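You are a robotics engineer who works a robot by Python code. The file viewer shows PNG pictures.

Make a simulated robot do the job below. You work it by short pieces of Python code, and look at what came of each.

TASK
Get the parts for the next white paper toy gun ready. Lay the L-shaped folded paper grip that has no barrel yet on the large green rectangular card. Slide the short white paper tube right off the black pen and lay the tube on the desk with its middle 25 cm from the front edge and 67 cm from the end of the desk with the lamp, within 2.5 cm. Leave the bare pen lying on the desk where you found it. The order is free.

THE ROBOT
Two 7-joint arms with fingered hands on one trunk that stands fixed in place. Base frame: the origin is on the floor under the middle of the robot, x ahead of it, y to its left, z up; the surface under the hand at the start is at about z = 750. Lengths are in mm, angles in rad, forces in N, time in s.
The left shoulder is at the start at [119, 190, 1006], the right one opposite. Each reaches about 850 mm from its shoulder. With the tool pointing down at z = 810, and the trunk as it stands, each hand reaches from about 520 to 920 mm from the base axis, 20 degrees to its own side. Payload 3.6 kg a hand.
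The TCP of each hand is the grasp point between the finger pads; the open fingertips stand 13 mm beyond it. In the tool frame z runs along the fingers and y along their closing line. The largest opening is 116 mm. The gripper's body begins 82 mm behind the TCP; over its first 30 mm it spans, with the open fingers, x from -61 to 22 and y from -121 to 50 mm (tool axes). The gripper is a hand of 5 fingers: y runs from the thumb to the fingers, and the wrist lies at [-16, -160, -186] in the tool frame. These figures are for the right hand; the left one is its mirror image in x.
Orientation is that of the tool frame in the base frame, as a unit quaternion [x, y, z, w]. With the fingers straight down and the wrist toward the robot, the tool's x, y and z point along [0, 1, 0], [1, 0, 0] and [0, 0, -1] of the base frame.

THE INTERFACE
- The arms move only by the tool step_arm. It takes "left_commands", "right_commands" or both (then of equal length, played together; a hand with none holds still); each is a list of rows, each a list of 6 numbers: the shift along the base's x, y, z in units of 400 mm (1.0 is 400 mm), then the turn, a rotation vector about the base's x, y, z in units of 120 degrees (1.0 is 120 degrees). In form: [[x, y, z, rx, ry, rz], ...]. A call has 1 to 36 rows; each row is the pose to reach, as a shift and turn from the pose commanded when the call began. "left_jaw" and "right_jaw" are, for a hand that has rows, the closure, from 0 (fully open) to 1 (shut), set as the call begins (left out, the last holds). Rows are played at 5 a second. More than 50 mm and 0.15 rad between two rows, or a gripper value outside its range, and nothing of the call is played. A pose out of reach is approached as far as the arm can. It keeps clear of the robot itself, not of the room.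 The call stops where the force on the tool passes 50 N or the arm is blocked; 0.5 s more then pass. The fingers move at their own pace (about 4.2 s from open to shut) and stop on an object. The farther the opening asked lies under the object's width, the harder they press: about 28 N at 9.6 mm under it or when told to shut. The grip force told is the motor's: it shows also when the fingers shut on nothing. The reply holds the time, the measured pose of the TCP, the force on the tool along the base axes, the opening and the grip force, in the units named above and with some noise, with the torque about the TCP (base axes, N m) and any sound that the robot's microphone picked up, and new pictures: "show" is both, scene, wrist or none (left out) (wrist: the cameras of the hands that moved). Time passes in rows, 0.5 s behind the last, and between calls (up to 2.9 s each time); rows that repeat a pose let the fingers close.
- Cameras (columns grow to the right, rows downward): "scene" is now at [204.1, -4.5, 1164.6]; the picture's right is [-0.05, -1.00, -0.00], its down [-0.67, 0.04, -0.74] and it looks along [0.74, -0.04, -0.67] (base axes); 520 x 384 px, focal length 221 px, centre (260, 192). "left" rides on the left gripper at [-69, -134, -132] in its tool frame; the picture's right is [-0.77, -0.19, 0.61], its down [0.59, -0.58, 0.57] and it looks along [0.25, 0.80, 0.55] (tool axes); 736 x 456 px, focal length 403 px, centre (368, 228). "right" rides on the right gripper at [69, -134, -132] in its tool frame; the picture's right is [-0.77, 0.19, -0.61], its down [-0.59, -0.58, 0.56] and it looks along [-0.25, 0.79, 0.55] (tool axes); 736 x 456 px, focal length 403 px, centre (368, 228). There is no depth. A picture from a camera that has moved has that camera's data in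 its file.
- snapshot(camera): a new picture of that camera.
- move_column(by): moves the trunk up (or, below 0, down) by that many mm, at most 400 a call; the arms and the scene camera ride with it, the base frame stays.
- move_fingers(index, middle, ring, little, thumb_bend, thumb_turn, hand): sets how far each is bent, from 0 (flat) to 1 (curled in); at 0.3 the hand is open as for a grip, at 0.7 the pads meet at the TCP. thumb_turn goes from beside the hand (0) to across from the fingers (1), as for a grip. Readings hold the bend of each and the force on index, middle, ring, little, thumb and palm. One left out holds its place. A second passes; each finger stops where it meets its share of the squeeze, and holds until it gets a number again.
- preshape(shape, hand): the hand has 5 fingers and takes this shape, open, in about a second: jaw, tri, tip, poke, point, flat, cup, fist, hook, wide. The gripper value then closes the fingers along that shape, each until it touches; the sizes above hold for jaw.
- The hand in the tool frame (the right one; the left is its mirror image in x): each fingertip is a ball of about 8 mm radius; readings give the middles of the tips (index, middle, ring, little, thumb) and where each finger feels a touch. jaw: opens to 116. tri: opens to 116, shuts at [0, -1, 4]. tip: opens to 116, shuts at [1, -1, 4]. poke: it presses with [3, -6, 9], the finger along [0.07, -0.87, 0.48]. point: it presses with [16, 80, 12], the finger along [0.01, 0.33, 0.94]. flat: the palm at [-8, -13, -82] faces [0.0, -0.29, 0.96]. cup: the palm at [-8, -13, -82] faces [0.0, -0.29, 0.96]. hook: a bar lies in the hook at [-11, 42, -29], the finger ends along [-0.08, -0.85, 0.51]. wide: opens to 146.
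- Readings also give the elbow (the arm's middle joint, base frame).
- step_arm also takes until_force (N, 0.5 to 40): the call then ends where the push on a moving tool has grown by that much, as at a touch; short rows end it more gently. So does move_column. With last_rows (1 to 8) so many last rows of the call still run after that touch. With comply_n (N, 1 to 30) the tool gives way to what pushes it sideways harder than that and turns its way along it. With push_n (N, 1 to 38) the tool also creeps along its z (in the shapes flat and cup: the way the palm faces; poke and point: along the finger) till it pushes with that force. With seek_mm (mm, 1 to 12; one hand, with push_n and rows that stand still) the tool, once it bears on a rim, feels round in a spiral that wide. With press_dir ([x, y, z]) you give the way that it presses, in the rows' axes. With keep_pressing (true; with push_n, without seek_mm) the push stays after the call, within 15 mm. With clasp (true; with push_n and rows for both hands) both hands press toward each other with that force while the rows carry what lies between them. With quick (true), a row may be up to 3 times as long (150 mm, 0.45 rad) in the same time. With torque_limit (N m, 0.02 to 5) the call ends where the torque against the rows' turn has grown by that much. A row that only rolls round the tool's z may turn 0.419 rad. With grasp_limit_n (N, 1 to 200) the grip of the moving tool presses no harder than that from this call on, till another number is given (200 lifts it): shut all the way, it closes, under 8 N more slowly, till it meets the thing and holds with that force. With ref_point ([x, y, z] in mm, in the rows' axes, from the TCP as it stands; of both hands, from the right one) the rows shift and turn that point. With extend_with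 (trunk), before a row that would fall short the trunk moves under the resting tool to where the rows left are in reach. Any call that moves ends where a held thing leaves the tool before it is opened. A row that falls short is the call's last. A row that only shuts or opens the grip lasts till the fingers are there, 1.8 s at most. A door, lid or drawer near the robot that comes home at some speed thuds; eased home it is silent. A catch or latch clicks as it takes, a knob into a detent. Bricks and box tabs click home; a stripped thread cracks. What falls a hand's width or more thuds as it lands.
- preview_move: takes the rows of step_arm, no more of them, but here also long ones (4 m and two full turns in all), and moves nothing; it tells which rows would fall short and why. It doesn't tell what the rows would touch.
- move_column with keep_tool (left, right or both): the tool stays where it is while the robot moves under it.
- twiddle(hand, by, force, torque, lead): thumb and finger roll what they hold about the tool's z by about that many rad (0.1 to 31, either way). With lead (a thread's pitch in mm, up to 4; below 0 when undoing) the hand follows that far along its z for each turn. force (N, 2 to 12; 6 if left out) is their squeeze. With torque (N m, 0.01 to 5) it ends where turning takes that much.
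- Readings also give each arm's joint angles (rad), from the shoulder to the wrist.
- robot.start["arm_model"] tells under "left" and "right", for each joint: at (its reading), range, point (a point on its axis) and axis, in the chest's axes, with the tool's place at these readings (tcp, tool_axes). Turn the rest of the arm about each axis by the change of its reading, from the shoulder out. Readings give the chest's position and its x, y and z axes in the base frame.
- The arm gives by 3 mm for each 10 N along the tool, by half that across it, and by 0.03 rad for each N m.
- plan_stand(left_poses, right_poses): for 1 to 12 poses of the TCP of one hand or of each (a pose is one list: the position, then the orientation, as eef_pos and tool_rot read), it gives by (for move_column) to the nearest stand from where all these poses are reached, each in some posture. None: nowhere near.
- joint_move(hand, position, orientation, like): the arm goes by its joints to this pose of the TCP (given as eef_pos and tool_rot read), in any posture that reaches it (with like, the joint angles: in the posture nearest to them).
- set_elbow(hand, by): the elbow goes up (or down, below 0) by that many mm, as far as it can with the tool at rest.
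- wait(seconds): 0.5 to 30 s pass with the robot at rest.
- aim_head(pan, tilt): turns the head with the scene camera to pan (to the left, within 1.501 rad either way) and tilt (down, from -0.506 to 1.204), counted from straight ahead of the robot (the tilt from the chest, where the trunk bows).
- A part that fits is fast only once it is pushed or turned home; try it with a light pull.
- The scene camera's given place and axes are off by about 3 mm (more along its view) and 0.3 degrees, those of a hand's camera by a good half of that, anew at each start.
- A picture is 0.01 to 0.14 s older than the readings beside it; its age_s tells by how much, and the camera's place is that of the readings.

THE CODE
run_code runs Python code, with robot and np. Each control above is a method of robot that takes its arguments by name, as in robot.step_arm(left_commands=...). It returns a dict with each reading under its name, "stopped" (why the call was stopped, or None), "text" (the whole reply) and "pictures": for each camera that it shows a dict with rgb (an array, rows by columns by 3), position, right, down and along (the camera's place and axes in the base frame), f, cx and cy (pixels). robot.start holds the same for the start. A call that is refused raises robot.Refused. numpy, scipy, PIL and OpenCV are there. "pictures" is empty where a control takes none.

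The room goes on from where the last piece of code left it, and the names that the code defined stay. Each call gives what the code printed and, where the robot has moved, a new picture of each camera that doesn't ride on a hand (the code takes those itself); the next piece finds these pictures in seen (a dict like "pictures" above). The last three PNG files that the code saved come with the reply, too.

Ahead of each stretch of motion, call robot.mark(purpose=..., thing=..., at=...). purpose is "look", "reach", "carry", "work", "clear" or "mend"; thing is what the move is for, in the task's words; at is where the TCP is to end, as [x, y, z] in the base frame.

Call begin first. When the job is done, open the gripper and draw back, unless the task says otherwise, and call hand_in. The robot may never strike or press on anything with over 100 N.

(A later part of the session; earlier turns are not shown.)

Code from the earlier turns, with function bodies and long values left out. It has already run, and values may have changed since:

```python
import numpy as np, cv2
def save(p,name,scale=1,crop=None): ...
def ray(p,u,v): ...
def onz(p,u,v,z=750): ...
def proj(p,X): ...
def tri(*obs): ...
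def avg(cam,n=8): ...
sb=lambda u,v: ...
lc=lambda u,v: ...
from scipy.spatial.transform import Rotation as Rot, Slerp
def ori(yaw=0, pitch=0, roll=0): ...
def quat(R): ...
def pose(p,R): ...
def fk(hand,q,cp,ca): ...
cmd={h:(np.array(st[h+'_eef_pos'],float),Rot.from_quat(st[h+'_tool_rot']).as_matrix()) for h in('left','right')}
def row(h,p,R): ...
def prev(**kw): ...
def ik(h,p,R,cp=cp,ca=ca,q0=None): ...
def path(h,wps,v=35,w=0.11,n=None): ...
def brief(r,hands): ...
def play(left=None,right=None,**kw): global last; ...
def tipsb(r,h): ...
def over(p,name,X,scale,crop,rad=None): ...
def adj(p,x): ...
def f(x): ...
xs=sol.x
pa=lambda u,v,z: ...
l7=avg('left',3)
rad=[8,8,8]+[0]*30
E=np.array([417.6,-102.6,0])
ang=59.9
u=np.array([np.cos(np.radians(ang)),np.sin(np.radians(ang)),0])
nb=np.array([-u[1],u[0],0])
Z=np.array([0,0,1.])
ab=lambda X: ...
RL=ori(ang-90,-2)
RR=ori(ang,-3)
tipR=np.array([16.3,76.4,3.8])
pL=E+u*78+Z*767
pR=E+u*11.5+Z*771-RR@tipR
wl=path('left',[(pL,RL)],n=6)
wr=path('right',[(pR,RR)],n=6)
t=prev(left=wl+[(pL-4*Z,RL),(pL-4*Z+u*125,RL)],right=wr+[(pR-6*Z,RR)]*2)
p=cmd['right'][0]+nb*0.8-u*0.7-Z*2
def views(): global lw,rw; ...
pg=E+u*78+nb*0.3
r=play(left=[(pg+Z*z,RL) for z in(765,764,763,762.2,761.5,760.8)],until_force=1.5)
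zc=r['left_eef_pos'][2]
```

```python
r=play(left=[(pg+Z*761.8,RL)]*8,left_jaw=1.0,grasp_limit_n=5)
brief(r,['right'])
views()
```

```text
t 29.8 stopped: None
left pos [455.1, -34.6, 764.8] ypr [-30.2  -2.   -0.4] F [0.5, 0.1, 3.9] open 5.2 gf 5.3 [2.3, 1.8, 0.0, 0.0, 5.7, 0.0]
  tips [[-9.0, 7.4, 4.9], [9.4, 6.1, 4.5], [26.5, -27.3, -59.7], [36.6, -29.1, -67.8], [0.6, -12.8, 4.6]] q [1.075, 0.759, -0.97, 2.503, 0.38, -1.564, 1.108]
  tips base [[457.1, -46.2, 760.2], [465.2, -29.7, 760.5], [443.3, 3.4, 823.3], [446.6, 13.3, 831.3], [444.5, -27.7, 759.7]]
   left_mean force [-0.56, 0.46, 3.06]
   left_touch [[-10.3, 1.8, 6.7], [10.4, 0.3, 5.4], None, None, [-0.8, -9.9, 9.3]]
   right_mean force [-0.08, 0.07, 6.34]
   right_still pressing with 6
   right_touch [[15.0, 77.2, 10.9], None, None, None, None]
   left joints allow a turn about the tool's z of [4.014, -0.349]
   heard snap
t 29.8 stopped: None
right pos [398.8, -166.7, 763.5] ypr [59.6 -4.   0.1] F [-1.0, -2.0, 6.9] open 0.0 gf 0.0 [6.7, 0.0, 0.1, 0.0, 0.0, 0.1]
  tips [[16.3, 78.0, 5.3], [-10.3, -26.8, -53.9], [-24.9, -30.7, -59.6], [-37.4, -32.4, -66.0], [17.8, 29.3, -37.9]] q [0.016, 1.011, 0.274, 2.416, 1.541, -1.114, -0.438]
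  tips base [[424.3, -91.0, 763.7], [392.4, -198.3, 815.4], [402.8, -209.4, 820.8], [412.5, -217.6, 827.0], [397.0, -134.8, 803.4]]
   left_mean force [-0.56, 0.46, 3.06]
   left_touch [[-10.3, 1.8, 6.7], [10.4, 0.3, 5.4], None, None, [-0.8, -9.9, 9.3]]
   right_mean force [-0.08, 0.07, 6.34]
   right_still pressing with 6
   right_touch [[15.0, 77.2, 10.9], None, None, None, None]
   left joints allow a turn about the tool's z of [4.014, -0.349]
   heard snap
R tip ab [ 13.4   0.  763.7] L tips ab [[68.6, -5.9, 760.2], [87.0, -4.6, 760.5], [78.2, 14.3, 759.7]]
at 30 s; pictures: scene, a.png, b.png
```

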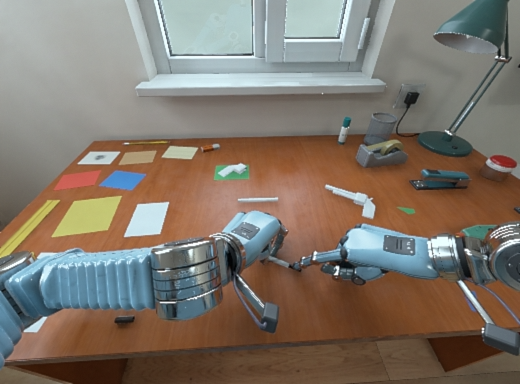

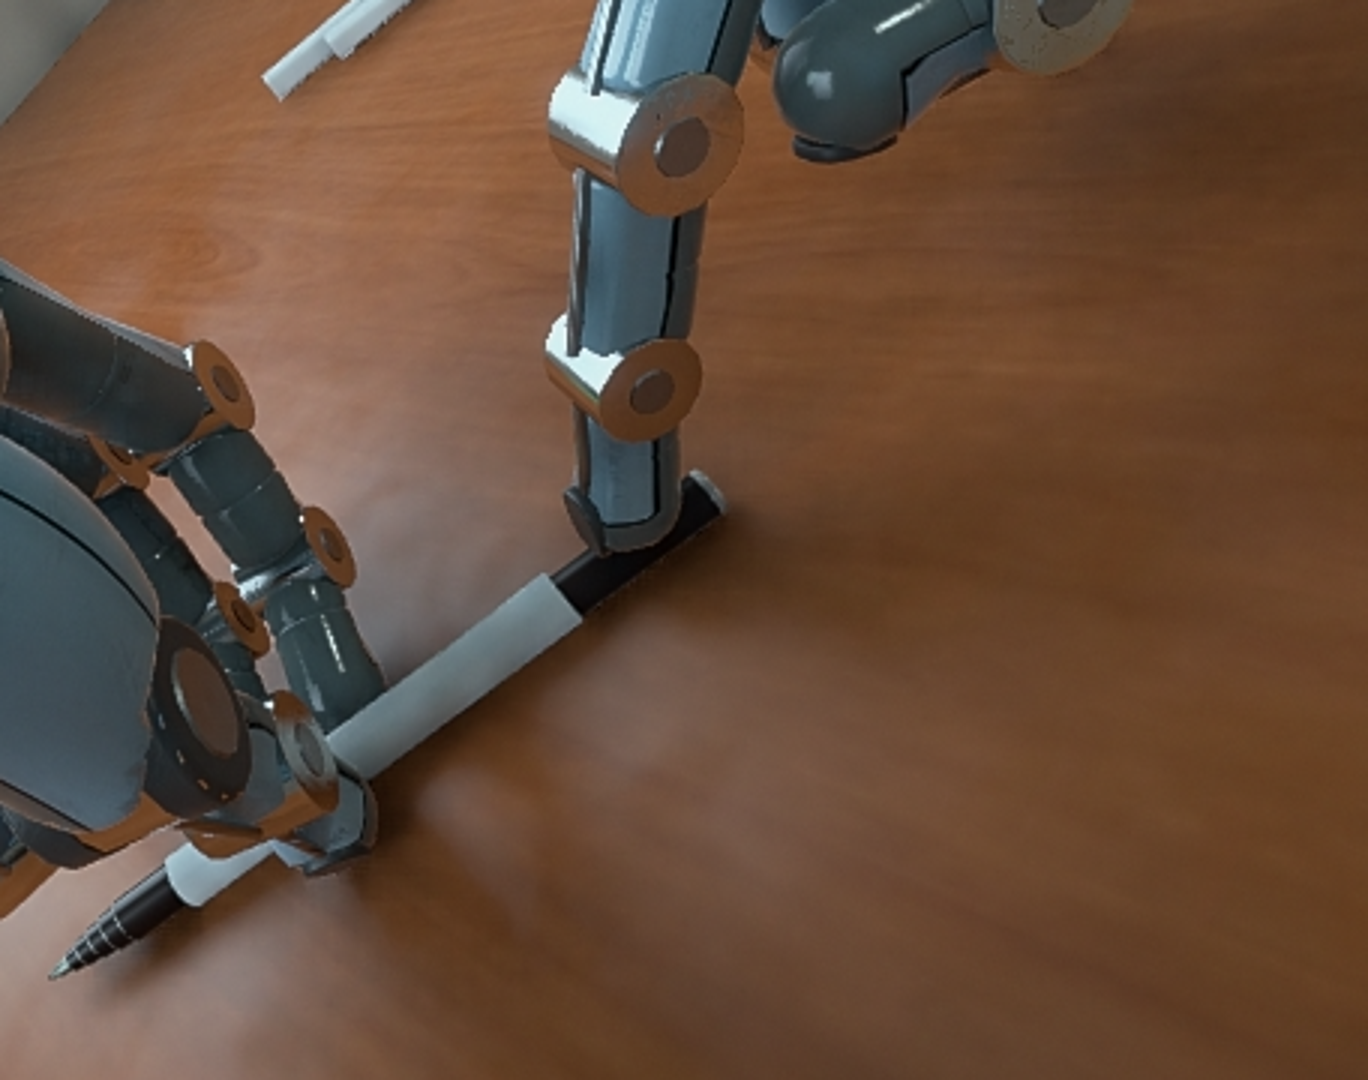

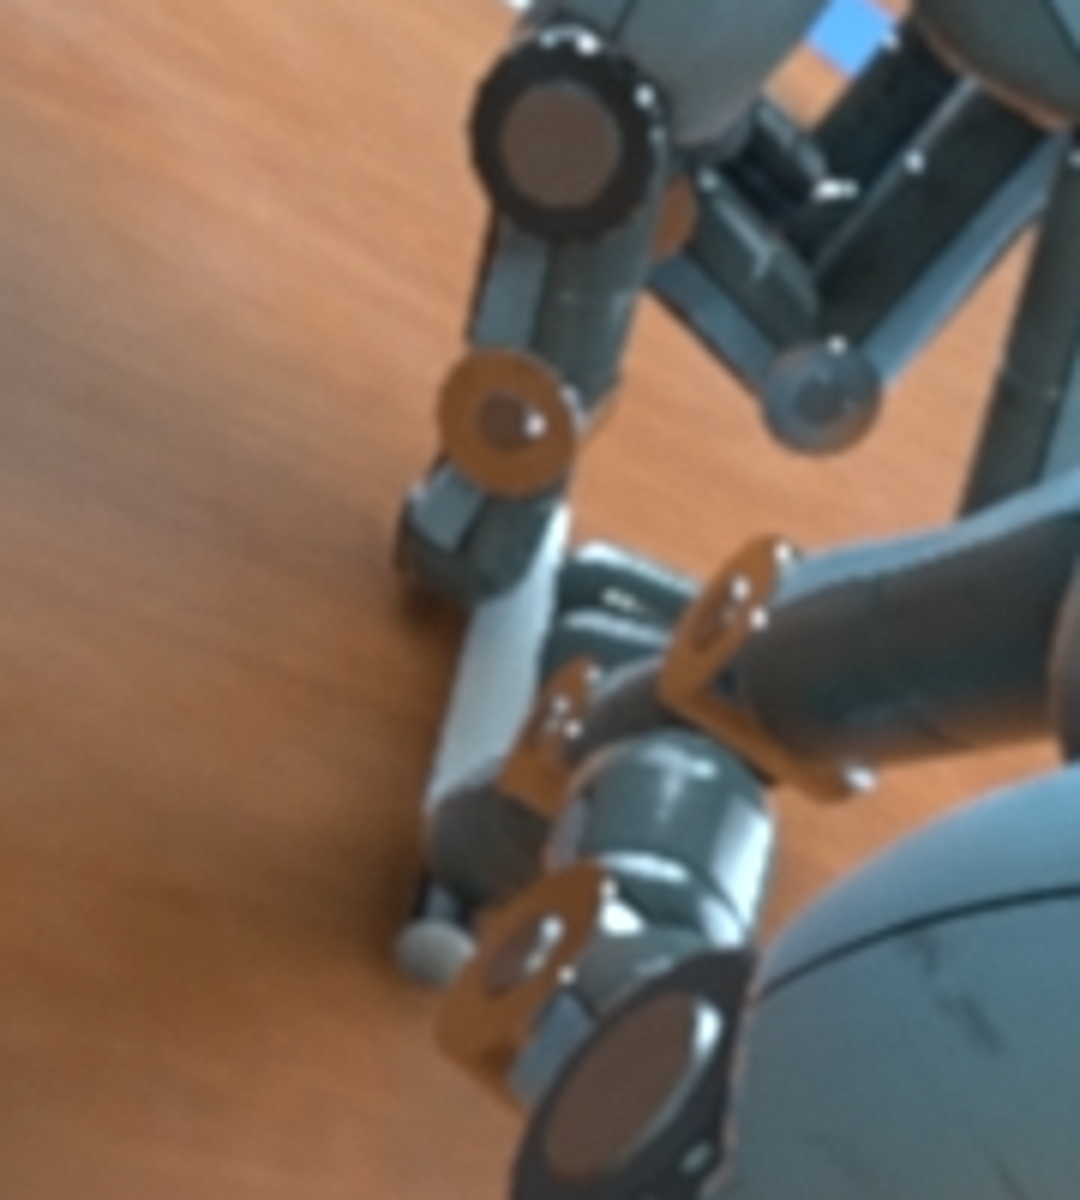

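```python
print(last['text'])
lw=avg('left',4); rw=avg('right',4)
save(lw,'a.png',6,(285,200,535,400)); save(rw,'b.png',2)
la=lambda a,b:(lw,280+a/3,60+b/3)
for z in(754.5,756,758):
    print(z,[ab(onz(*la(a,b),z=z)).round(1).tolist() for a,b in((712,490),(563,597),(178,878),(48,978))])
s1=avg('scene',4); s1=adj(s1,xs); save(s1,'c.png',10,(230,220,330,290))
```

```text
clock: 29.8
left_eef_pos: [455.1, -34.6, 764.8]
left_tool_rot: [0.867, 0.498, 0.006, 0.017]
left_wrist_force: [0.5, 0.1, 3.9]
left_mean force: [-0.56, 0.46, 3.06]
left_ft_torque: [-0.01, 0.07, 0.01]
left_opening: 5.2
left_finger_force: 5.3
left_shape: tri
left_bend: [0.7, 0.7, 1.0, 1.0, 0.66, 1.0]
left_finger forces: [2.3, 1.8, 0.0, 0.0, 5.7, 0.0]
left_fingertips: [[-9.0, 7.4, 4.9], [9.4, 6.1, 4.5], [26.5, -27.3, -59.7], [36.6, -29.1, -67.8], [0.6, -12.8, 4.6]]
left_touch: [[-10.3, 1.8, 6.7], [10.4, 0.3, 5.4], -, -, [-0.8, -9.9, 9.3]]
left_joint angles: [1.075, 0.759, -0.97, 2.503, 0.38, -1.564, 1.108]
left_elbow: [350.5, 338.8, 858.9]
right_eef_pos: [398.8, -166.7, 763.5]
right_tool_rot: [0.262, 0.964, 0.034, 0.008]
right_wrist_force: [-1.0, -2.0, 6.9]
right_mean force: [-0.08, 0.07, 6.34]
right_still pressing with: 6
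right_ft_torque: [0.5, -0.16, 0.04]
right_opening: 0.0
right_finger_force: 0.0
right_shape: point
right_bend: [0.23, 1.0, 1.0, 1.0, 1.0, 0.88]
right_finger forces: [6.7, 0.0, 0.1, 0.0, 0.0, 0.1]
right_fingertips: [[16.3, 78.0, 5.3], [-10.3, -26.8, -53.9], [-24.9, -30.7, -59.6], [-37.4, -32.4, -66.0], [17.8, 29.3, -37.9]]
right_touch: [[15.0, 77.2, 10.9], -, -, -, -]
right_joint angles: [0.016, 1.011, 0.274, 2.416, 1.541, -1.114, -0.438]
right_elbow: [88.2, -463.2, 841.7]
left joints allow a turn about the tool's z of: [4.014, -0.349]
trunk travel left (down, up): [-200.0, 562.0]
chest position: [80.7, -0.4, 1008.3]
chest axes: [[0.9625, -0.0002, -0.2714], [0.0002, 1.0, 0.0002], [0.2714, -0.0002, 0.9625]]
head pan, tilt: [-0.052, 0.731]
heard: snap
754.5 [[-0.9, -0.8, 754.5], [26.8, 0.1, 754.5], [107.8, 3.6, 754.5], [138.5, 6.0, 754.5]]
756 [[-0.8, 0.7, 756.0], [26.6, 1.6, 756.0], [106.7, 5.1, 756.0], [137.1, 7.5, 756.0]]
758 [[-0.7, 2.7, 758.0], [26.3, 3.6, 758.0], [105.3, 7.1, 758.0], [135.2, 9.4, 758.0]]
at 30 s; pictures: a.png, b.png, c.png
```

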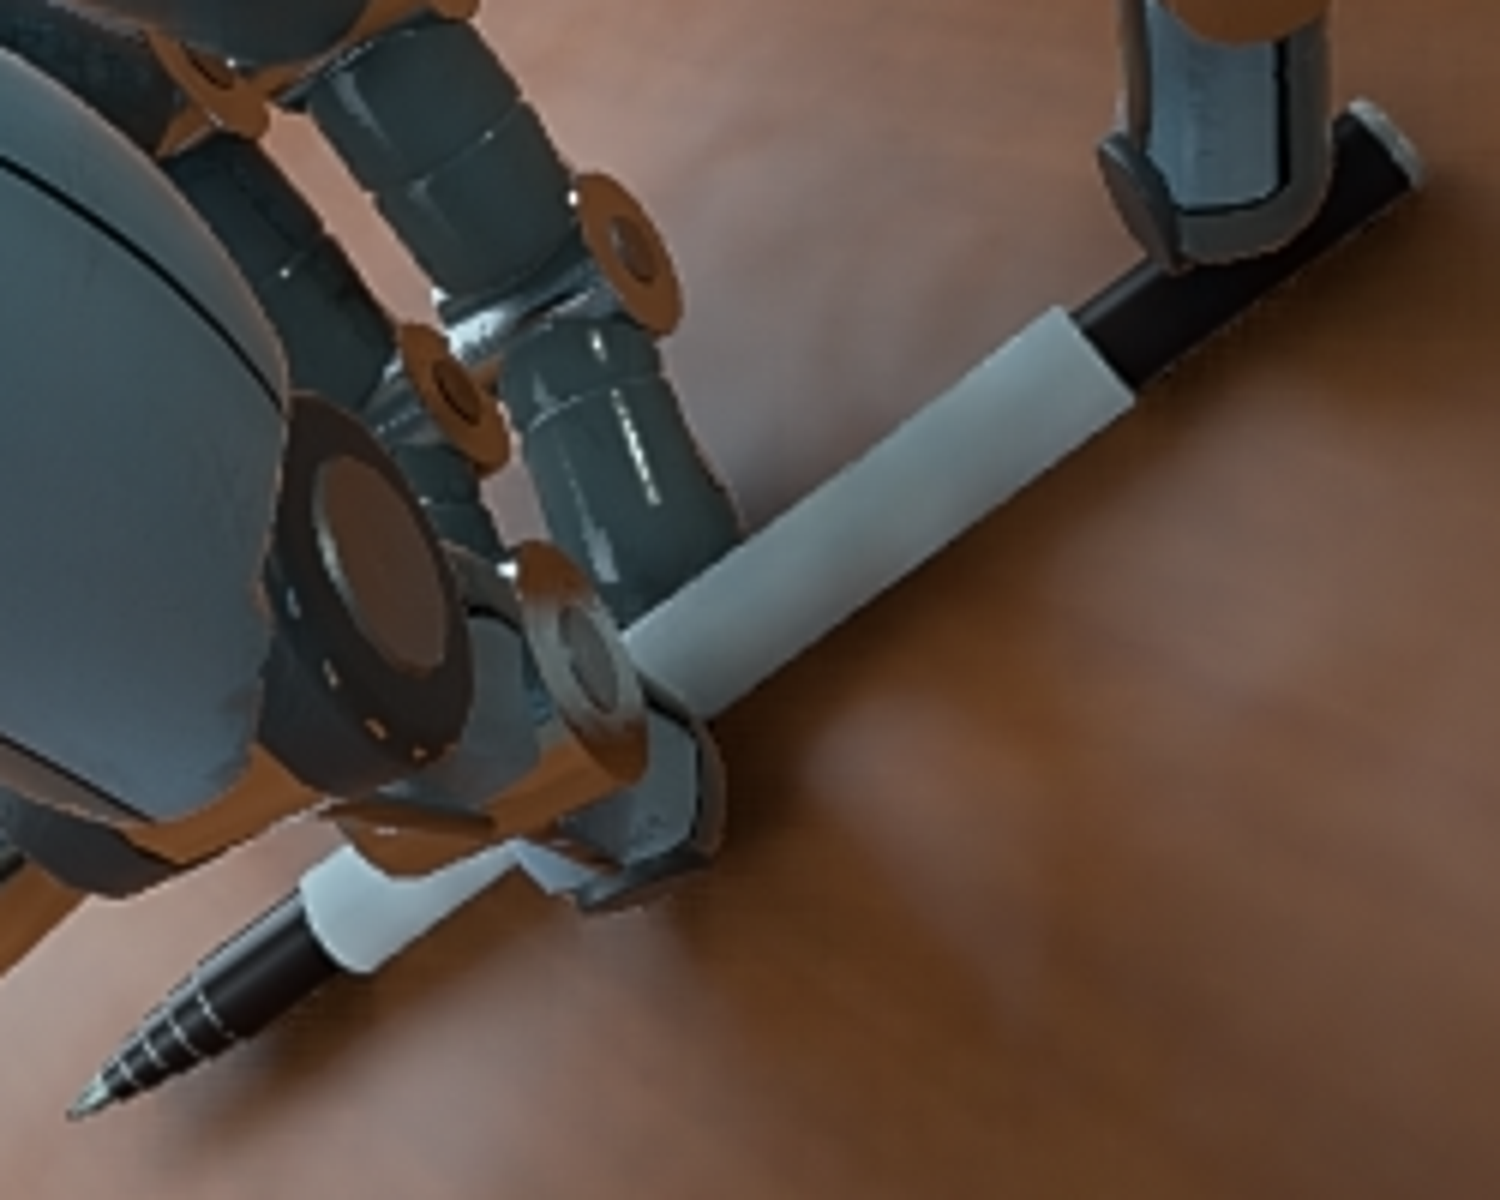

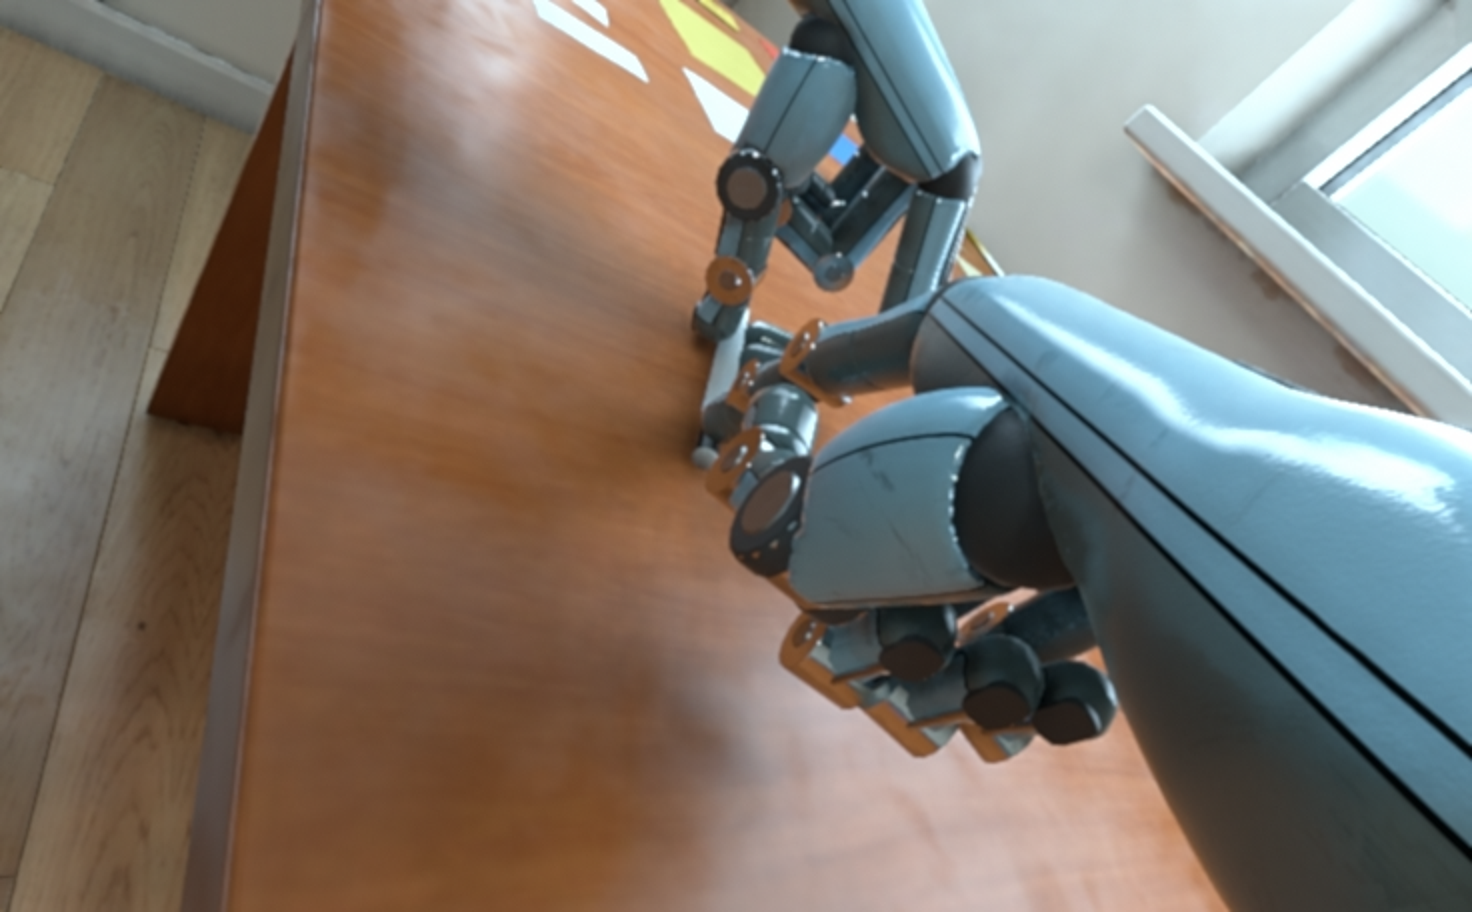

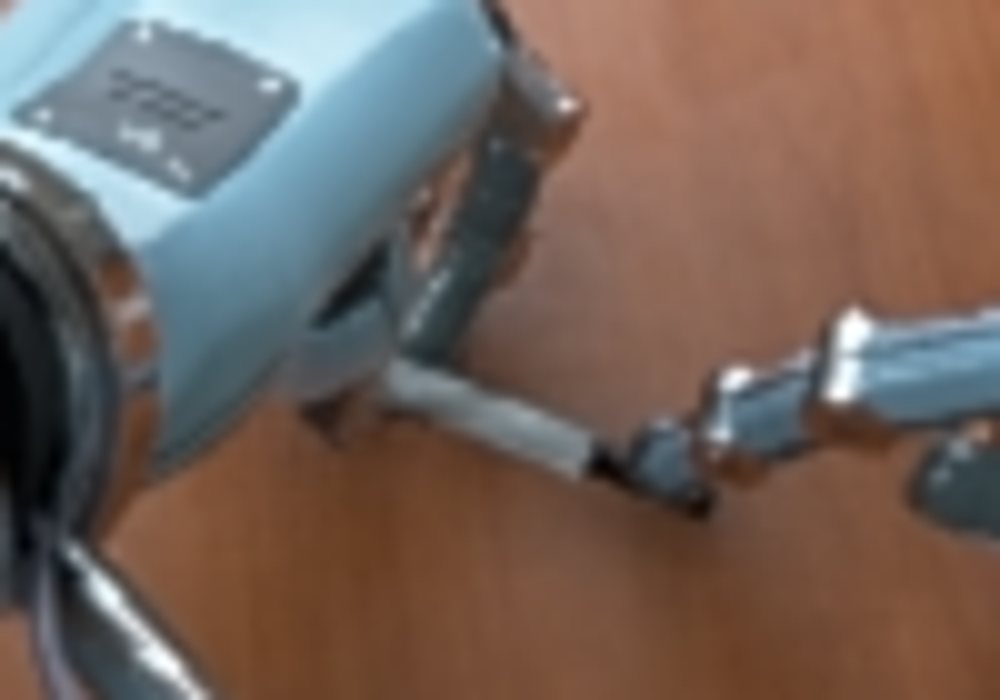

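```python
a2=np.radians(63.3); u2=np.array([np.cos(a2),np.sin(a2),0.015])
p0=pg+Z*764.6
robot.mark(purpose='work',thing='short white paper tube',at=[float(x) for x in p0+u2*122])
r=play(left=[(p0+u2*d,RL) for d in(0,2,5,9,13,17,21,25,29)],until_force=6)
brief(r,['right']); views()
```

```text
t 32.1 stopped: None
left pos [468.8, -8.8, 765.8] ypr [-30.1  -2.   -0.4] F [-1.2, -1.3, 2.2] open 9.4 gf 5.4 [1.3, 0.5, 0.1, 0.0, 2.7, 0.0]
  tips [[-8.8, 6.1, 5.7], [10.1, 5.4, 4.6], [26.5, -24.3, -63.3], [37.2, -28.3, -70.5], [0.5, -11.5, 2.9]] q [1.028, 0.86, -0.888, 2.51, 0.447, -1.477, 1.058]
  tips base [[469.8, -19.6, 760.4], [478.7, -2.9, 761.3], [459.3, 27.8, 828.0], [461.1, 39.2, 835.0], [459.2, -2.7, 762.5]]
   left_touch [[-11.1, 2.0, 11.3], [6.0, -0.4, 10.8], None, None, [-0.1, -7.4, 8.7]]
   right_still pressing with 6
   right_touch [[14.5, 77.8, 8.8], None, None, None, None]
   left joints allow a turn about the tool's z of [3.84, -0.349]
t 32.1 stopped: None
right pos [398.8, -167.3, 761.7] ypr [59.6 -4.   0.1] F [1.3, 0.8, 6.4] open 0.0 gf 0.0 [6.3, 0.1, 0.0, 0.1, 0.0, 0.0]
  tips [[15.5, 77.8, 3.4], [-10.3, -26.8, -53.9], [-24.9, -30.7, -59.6], [-37.4, -32.4, -66.0], [17.8, 29.3, -37.9]] q [0.014, 1.011, 0.276, 2.417, 1.541, -1.112, -0.438]
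  tips base [[424.8, -92.3, 763.8], [392.4, -198.9, 813.6], [402.8, -210.0, 819.0], [412.5, -218.2, 825.2], [397.0, -135.4, 801.6]]
   left_touch [[-11.1, 2.0, 11.3], [6.0, -0.4, 10.8], None, None, [-0.1, -7.4, 8.7]]
   right_still pressing with 6
   right_touch [[14.5, 77.8, 8.8], None, None, None, None]
   left joints allow a turn about the tool's z of [3.84, -0.349]
R tip ab [ 12.5  -1.1 763.8] L tips ab [[98.0, -3.6, 760.4], [116.9, -2.8, 761.3], [107.3, 14.1, 762.5]]
at 32 s; pictures: scene, a.png, b.png
```

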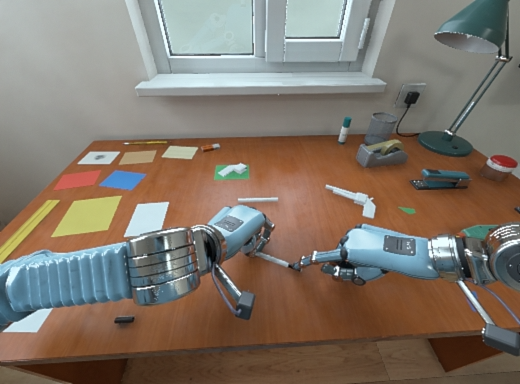

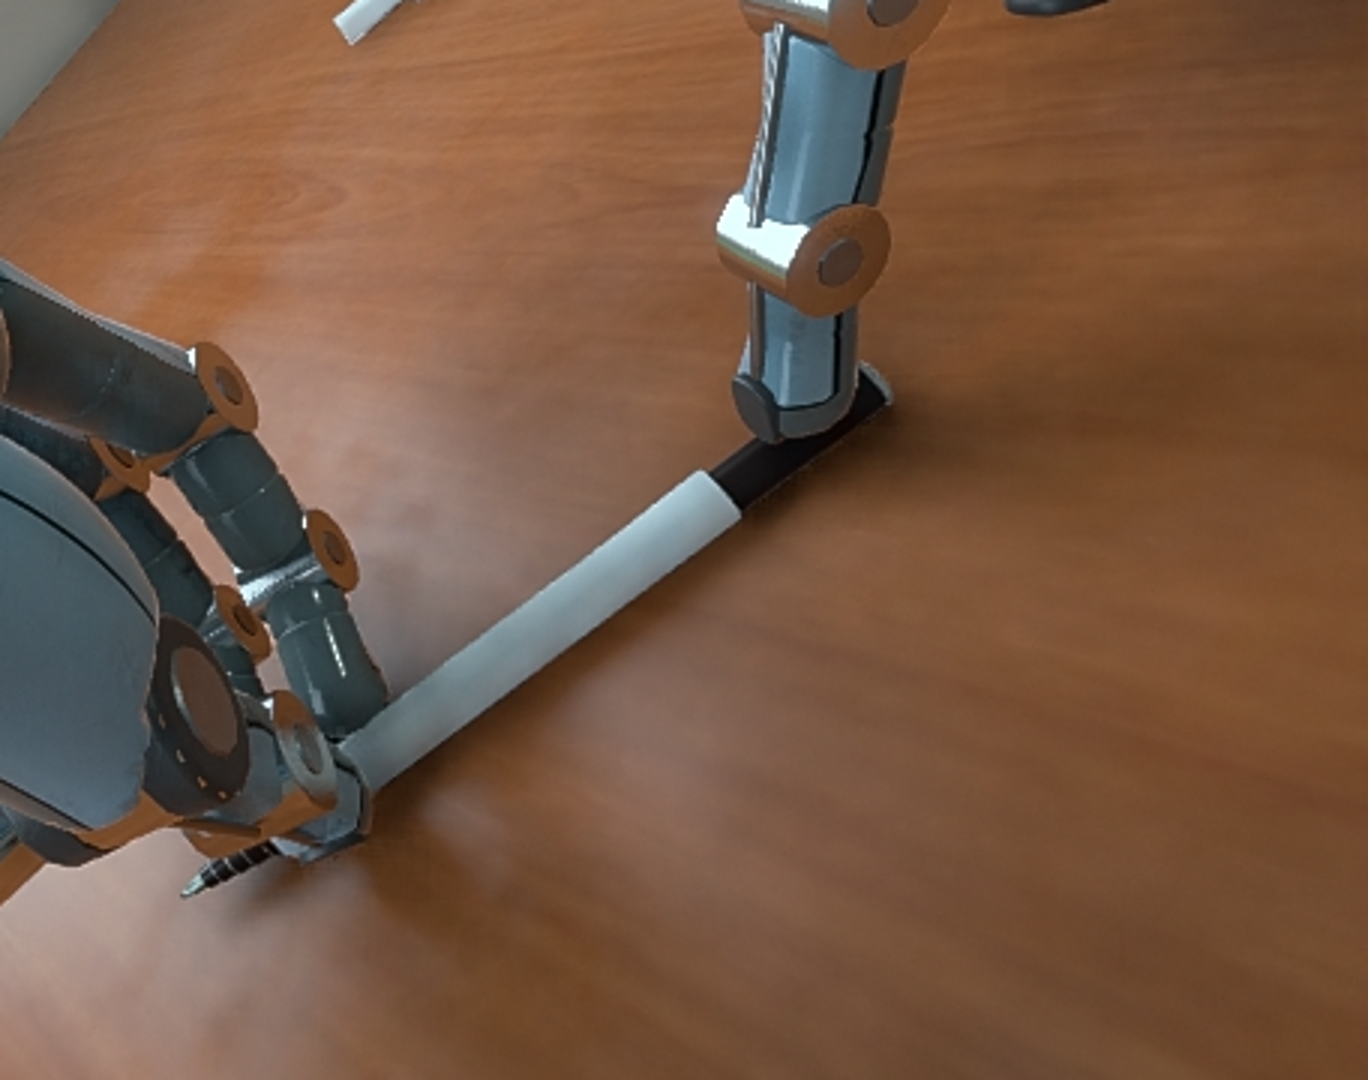

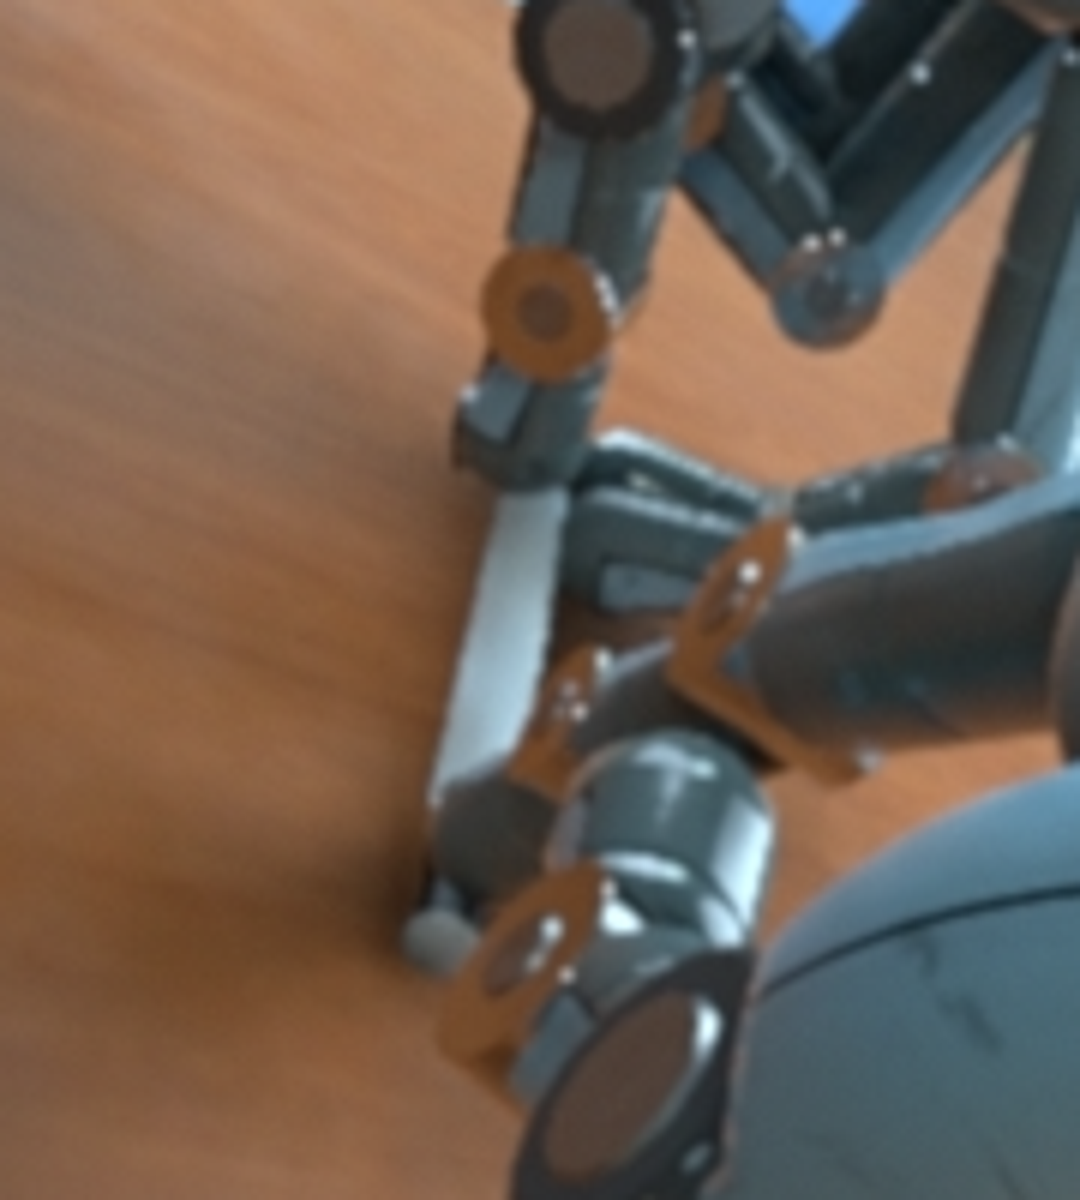

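```python
print(last['text'])
lw=avg('left',4)
for z in(754.5,756):
    print(z,[ab(onz(*la(a,b),z=z)).round(1).tolist() for a,b in((879,383),(722,493),(181,897))])
# widths
def width(p,a,b,z=755):
    m=onz(p,(a[0]+b[0])/2,(a[1]+b[1])/2,z); out=[]
    for q in(a,b):
        o,d=ray(p,*q); n=np.cross(d,u2); n/=np.linalg.norm(n); out.append((m-o)@n)
    return abs(out[0]-out[1])
print('tube OD',width(l7,(440+415/8,150+1079/8),(440+505/8,150+1203/8)),'pen OD',width(l7,(440+440/8,150+1087/8),(440+520/8,150+1180/8)),'cap',width(l7,(440+790/8,150+849/8),(440+875/8,150+963/8)))
save(lw,'a.png',6,(320,170,590,380))
s1=adj(avg('scene',4),xs); save(s1,'c.png',10,(230,220,330,290))
```

```text
clock: 32.1
left_eef_pos: [468.8, -8.8, 765.8]
left_tool_rot: [0.866, 0.499, 0.006, 0.017]
left_wrist_force: [-1.2, -1.3, 2.2]
left_ft_torque: [-0.05, -0.02, 0.02]
left_opening: 9.4
left_finger_force: 5.4
left_shape: tri
left_bend: [0.7, 0.71, 1.0, 1.0, 0.64, 1.0]
left_finger forces: [1.3, 0.5, 0.1, 0.0, 2.7, 0.0]
left_fingertips: [[-8.8, 6.1, 5.7], [10.1, 5.4, 4.6], [26.5, -24.3, -63.3], [37.2, -28.3, -70.5], [0.5, -11.5, 2.9]]
left_touch: [[-11.1, 2.0, 11.3], [6.0, -0.4, 10.8], -, -, [-0.1, -7.4, 8.7]]
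left_joint angles: [1.028, 0.86, -0.888, 2.51, 0.447, -1.477, 1.058]
left_elbow: [334.5, 368.6, 866.1]
right_eef_pos: [398.8, -167.3, 761.7]
right_tool_rot: [0.262, 0.964, 0.034, 0.008]
right_wrist_force: [1.3, 0.8, 6.4]
right_still pressing with: 6
right_ft_torque: [0.51, -0.19, -0.02]
right_opening: 0.0
right_finger_force: 0.0
right_shape: point
right_bend: [0.23, 1.0, 1.0, 1.0, 1.0, 0.88]
right_finger forces: [6.3, 0.1, 0.0, 0.1, 0.0, 0.0]
right_fingertips: [[15.5, 77.8, 3.4], [-10.3, -26.8, -53.9], [-24.9, -30.7, -59.6], [-37.4, -32.4, -66.0], [17.8, 29.3, -37.9]]
right_touch: [[14.5, 77.8, 8.8], -, -, -, -]
right_joint angles: [0.014, 1.011, 0.276, 2.417, 1.541, -1.112, -0.438]
right_elbow: [86.1, -460.3, 837.7]
left joints allow a turn about the tool's z of: [3.84, -0.349]
trunk travel left (down, up): [-200.0, 562.0]
chest position: [81.4, -0.0, 1007.9]
chest axes: [[0.9622, 0.0001, -0.2724], [-0.0001, 1.0, 0.0001], [0.2724, -0.0001, 0.9622]]
head pan, tilt: [-0.052, 0.731]
754.5 [[1.8, 0.5, 754.5], [29.0, 1.0, 754.5], [139.6, 7.9, 754.5]]
756 [[2.2, 2.0, 756.0], [29.1, 2.5, 756.0], [138.5, 9.4, 756.0]]
tube OD 9.334973363059891 pen OD 7.408882739959926 cap 8.359298601879765
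at 32 s; pictures: a.png, c.png
```

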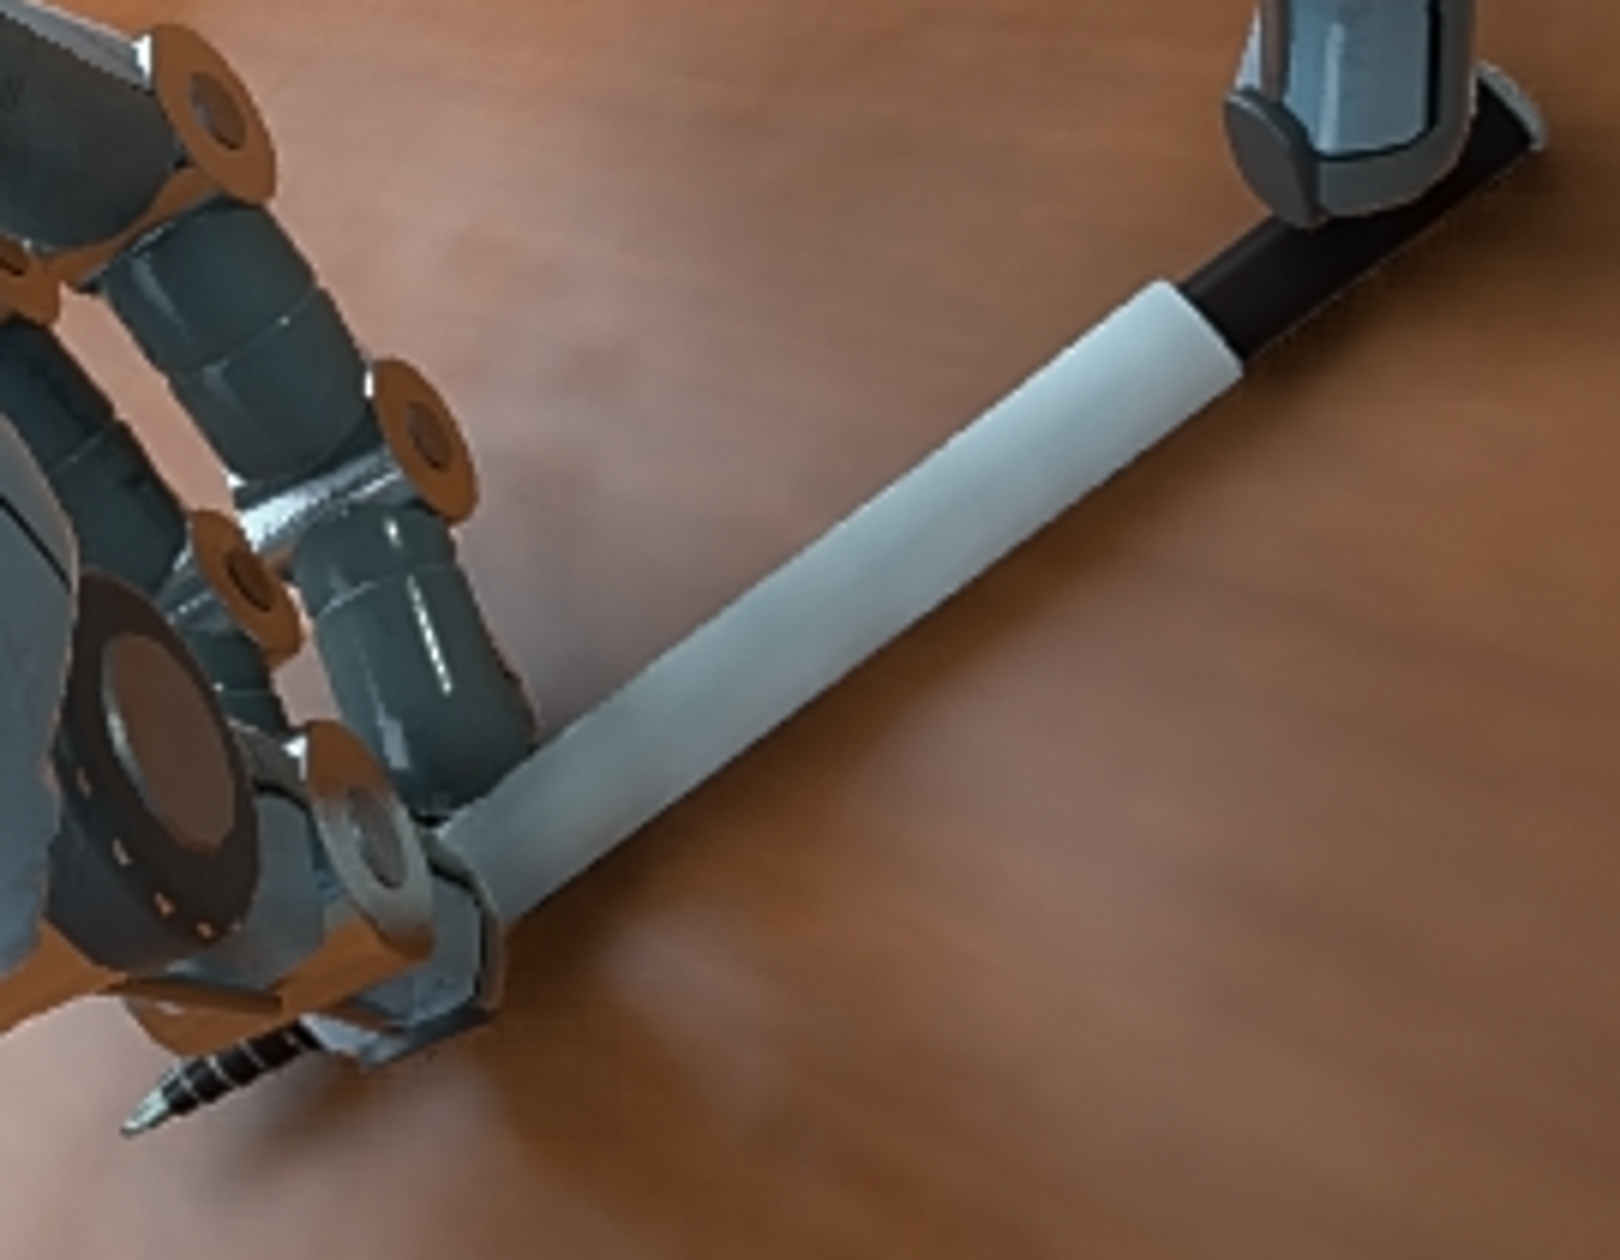

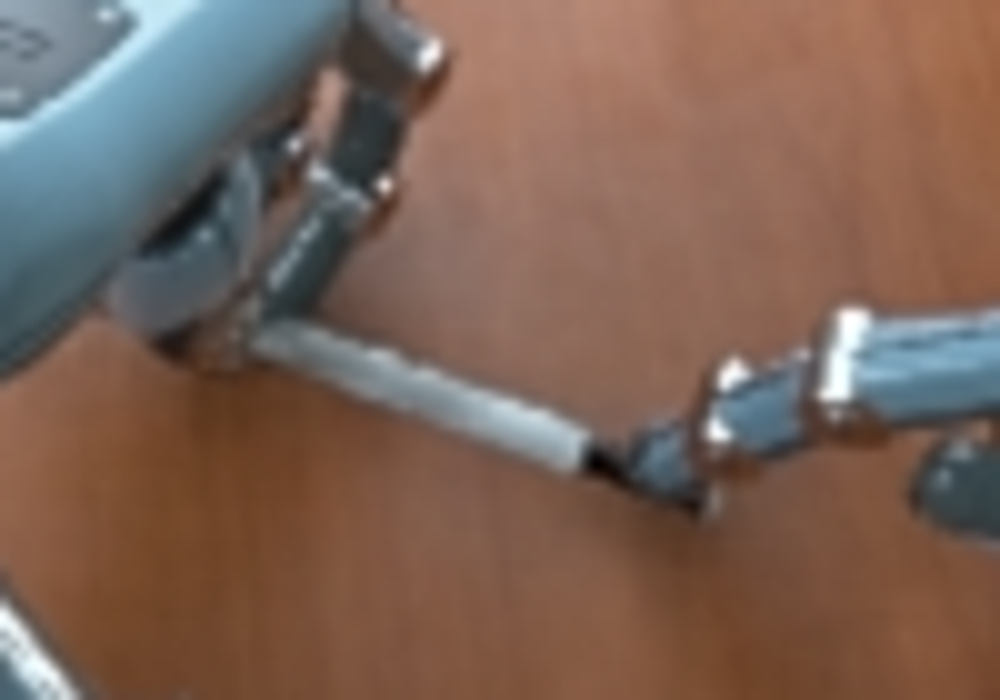

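```python
RL=ori(-26.8,0)
pg=E+u*64+nb*3.7
robot.mark(purpose='mend',thing='short white paper tube',at=[float(pg[0]),float(pg[1]),762.5])
pc,Rc=cmd['left']
w=[(pc+Z*0.5,Rc),(pc+Z*1,Rc),(pc+Z*1.5,Rc)]
sl=Slerp([0,1],Rot.from_matrix([Rc,RL]))
for s,z in((0.15,767),(0.45,767),(0.75,766),(0.95,764.5),(1,763),(1,762.3)):
    p=pc*(1-s)+pg*s; p[2]=z; w.append((p,sl(s).as_matrix()))
t=prev(left=w); print(t)
if t.startswith('every'):
    r=play(left=w,left_jaw=0.84); brief(r,['right']); views()
```

```text
every row is in reach
left fingertips at the last pose, as now bent (base frame): [[447.0, -56.0, 758.0], [455.0, -38.0, 759.0], [435.0, -10.0, 826.0], [438.0, 2.0, 833.0], [436.0, -40.0, 760.0]]
t 35.4 stopped: None
left pos [446.0, -43.8, 762.8] ypr [-26.9  -0.2   0.1] F [-0.3, 1.0, 1.9] open 16.5 gf 0.0 [0.0, 0.0, 0.1, 0.0, 1.4, 0.1]
  tips [[-9.4, 16.6, 5.0], [9.3, 16.6, 4.2], [25.1, -25.8, -51.7], [36.8, -29.5, -59.8], [-0.4, -18.1, 3.1]] q [1.044, 0.616, -0.932, 2.492, 0.34, -1.738, 1.077]
  tips base [[456.6, -59.7, 757.8], [465.0, -43.0, 758.7], [434.1, -9.8, 814.5], [436.1, 2.3, 822.6], [429.7, -36.0, 759.6]]
   left_touch [None, None, None, None, [-2.9, -22.1, 12.9]]
   right_still pressing with 6
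   right_touch [[15.0, 77.2, 9.7], None, None, None, None]
   left joints allow a turn about the tool's z of [4.014, -0.175]
   heard pop
t 35.4 stopped: None
right pos [398.2, -166.5, 762.3] ypr [59.6 -3.9  0.1] F [0.9, 1.3, 4.5] open 108.1 gf 0.1 [4.9, 0.0, 0.0, 0.0, 0.0, 0.0]
  tips [[16.2, 76.8, 4.2], [-10.3, -26.8, -53.9], [-24.9, -30.7, -59.6], [-37.4, -32.4, -66.0], [17.8, 29.3, -37.9]] q [0.016, 1.012, 0.278, 2.419, 1.541, -1.114, -0.433]
  tips base [[423.2, -92.0, 763.4], [391.8, -198.0, 814.2], [402.2, -209.1, 819.6], [411.9, -217.2, 825.9], [396.4, -134.5, 802.1]]
   left_touch [None, None, None, None, [-2.9, -22.1, 12.9]]
   right_still pressing with 6
   right_touch [[15.0, 77.2, 9.7], None, None, None, None]
   left joints allow a turn about the tool's z of [4.014, -0.175]
   heard pop
R tip ab [ 12.    0.5 763.4] L tips ab [[56.7, -12.2, 757.8], [75.3, -11.2, 758.7], [63.7, 23.0, 759.6]]
at 35 s; pictures: scene, a.png, b.png
```

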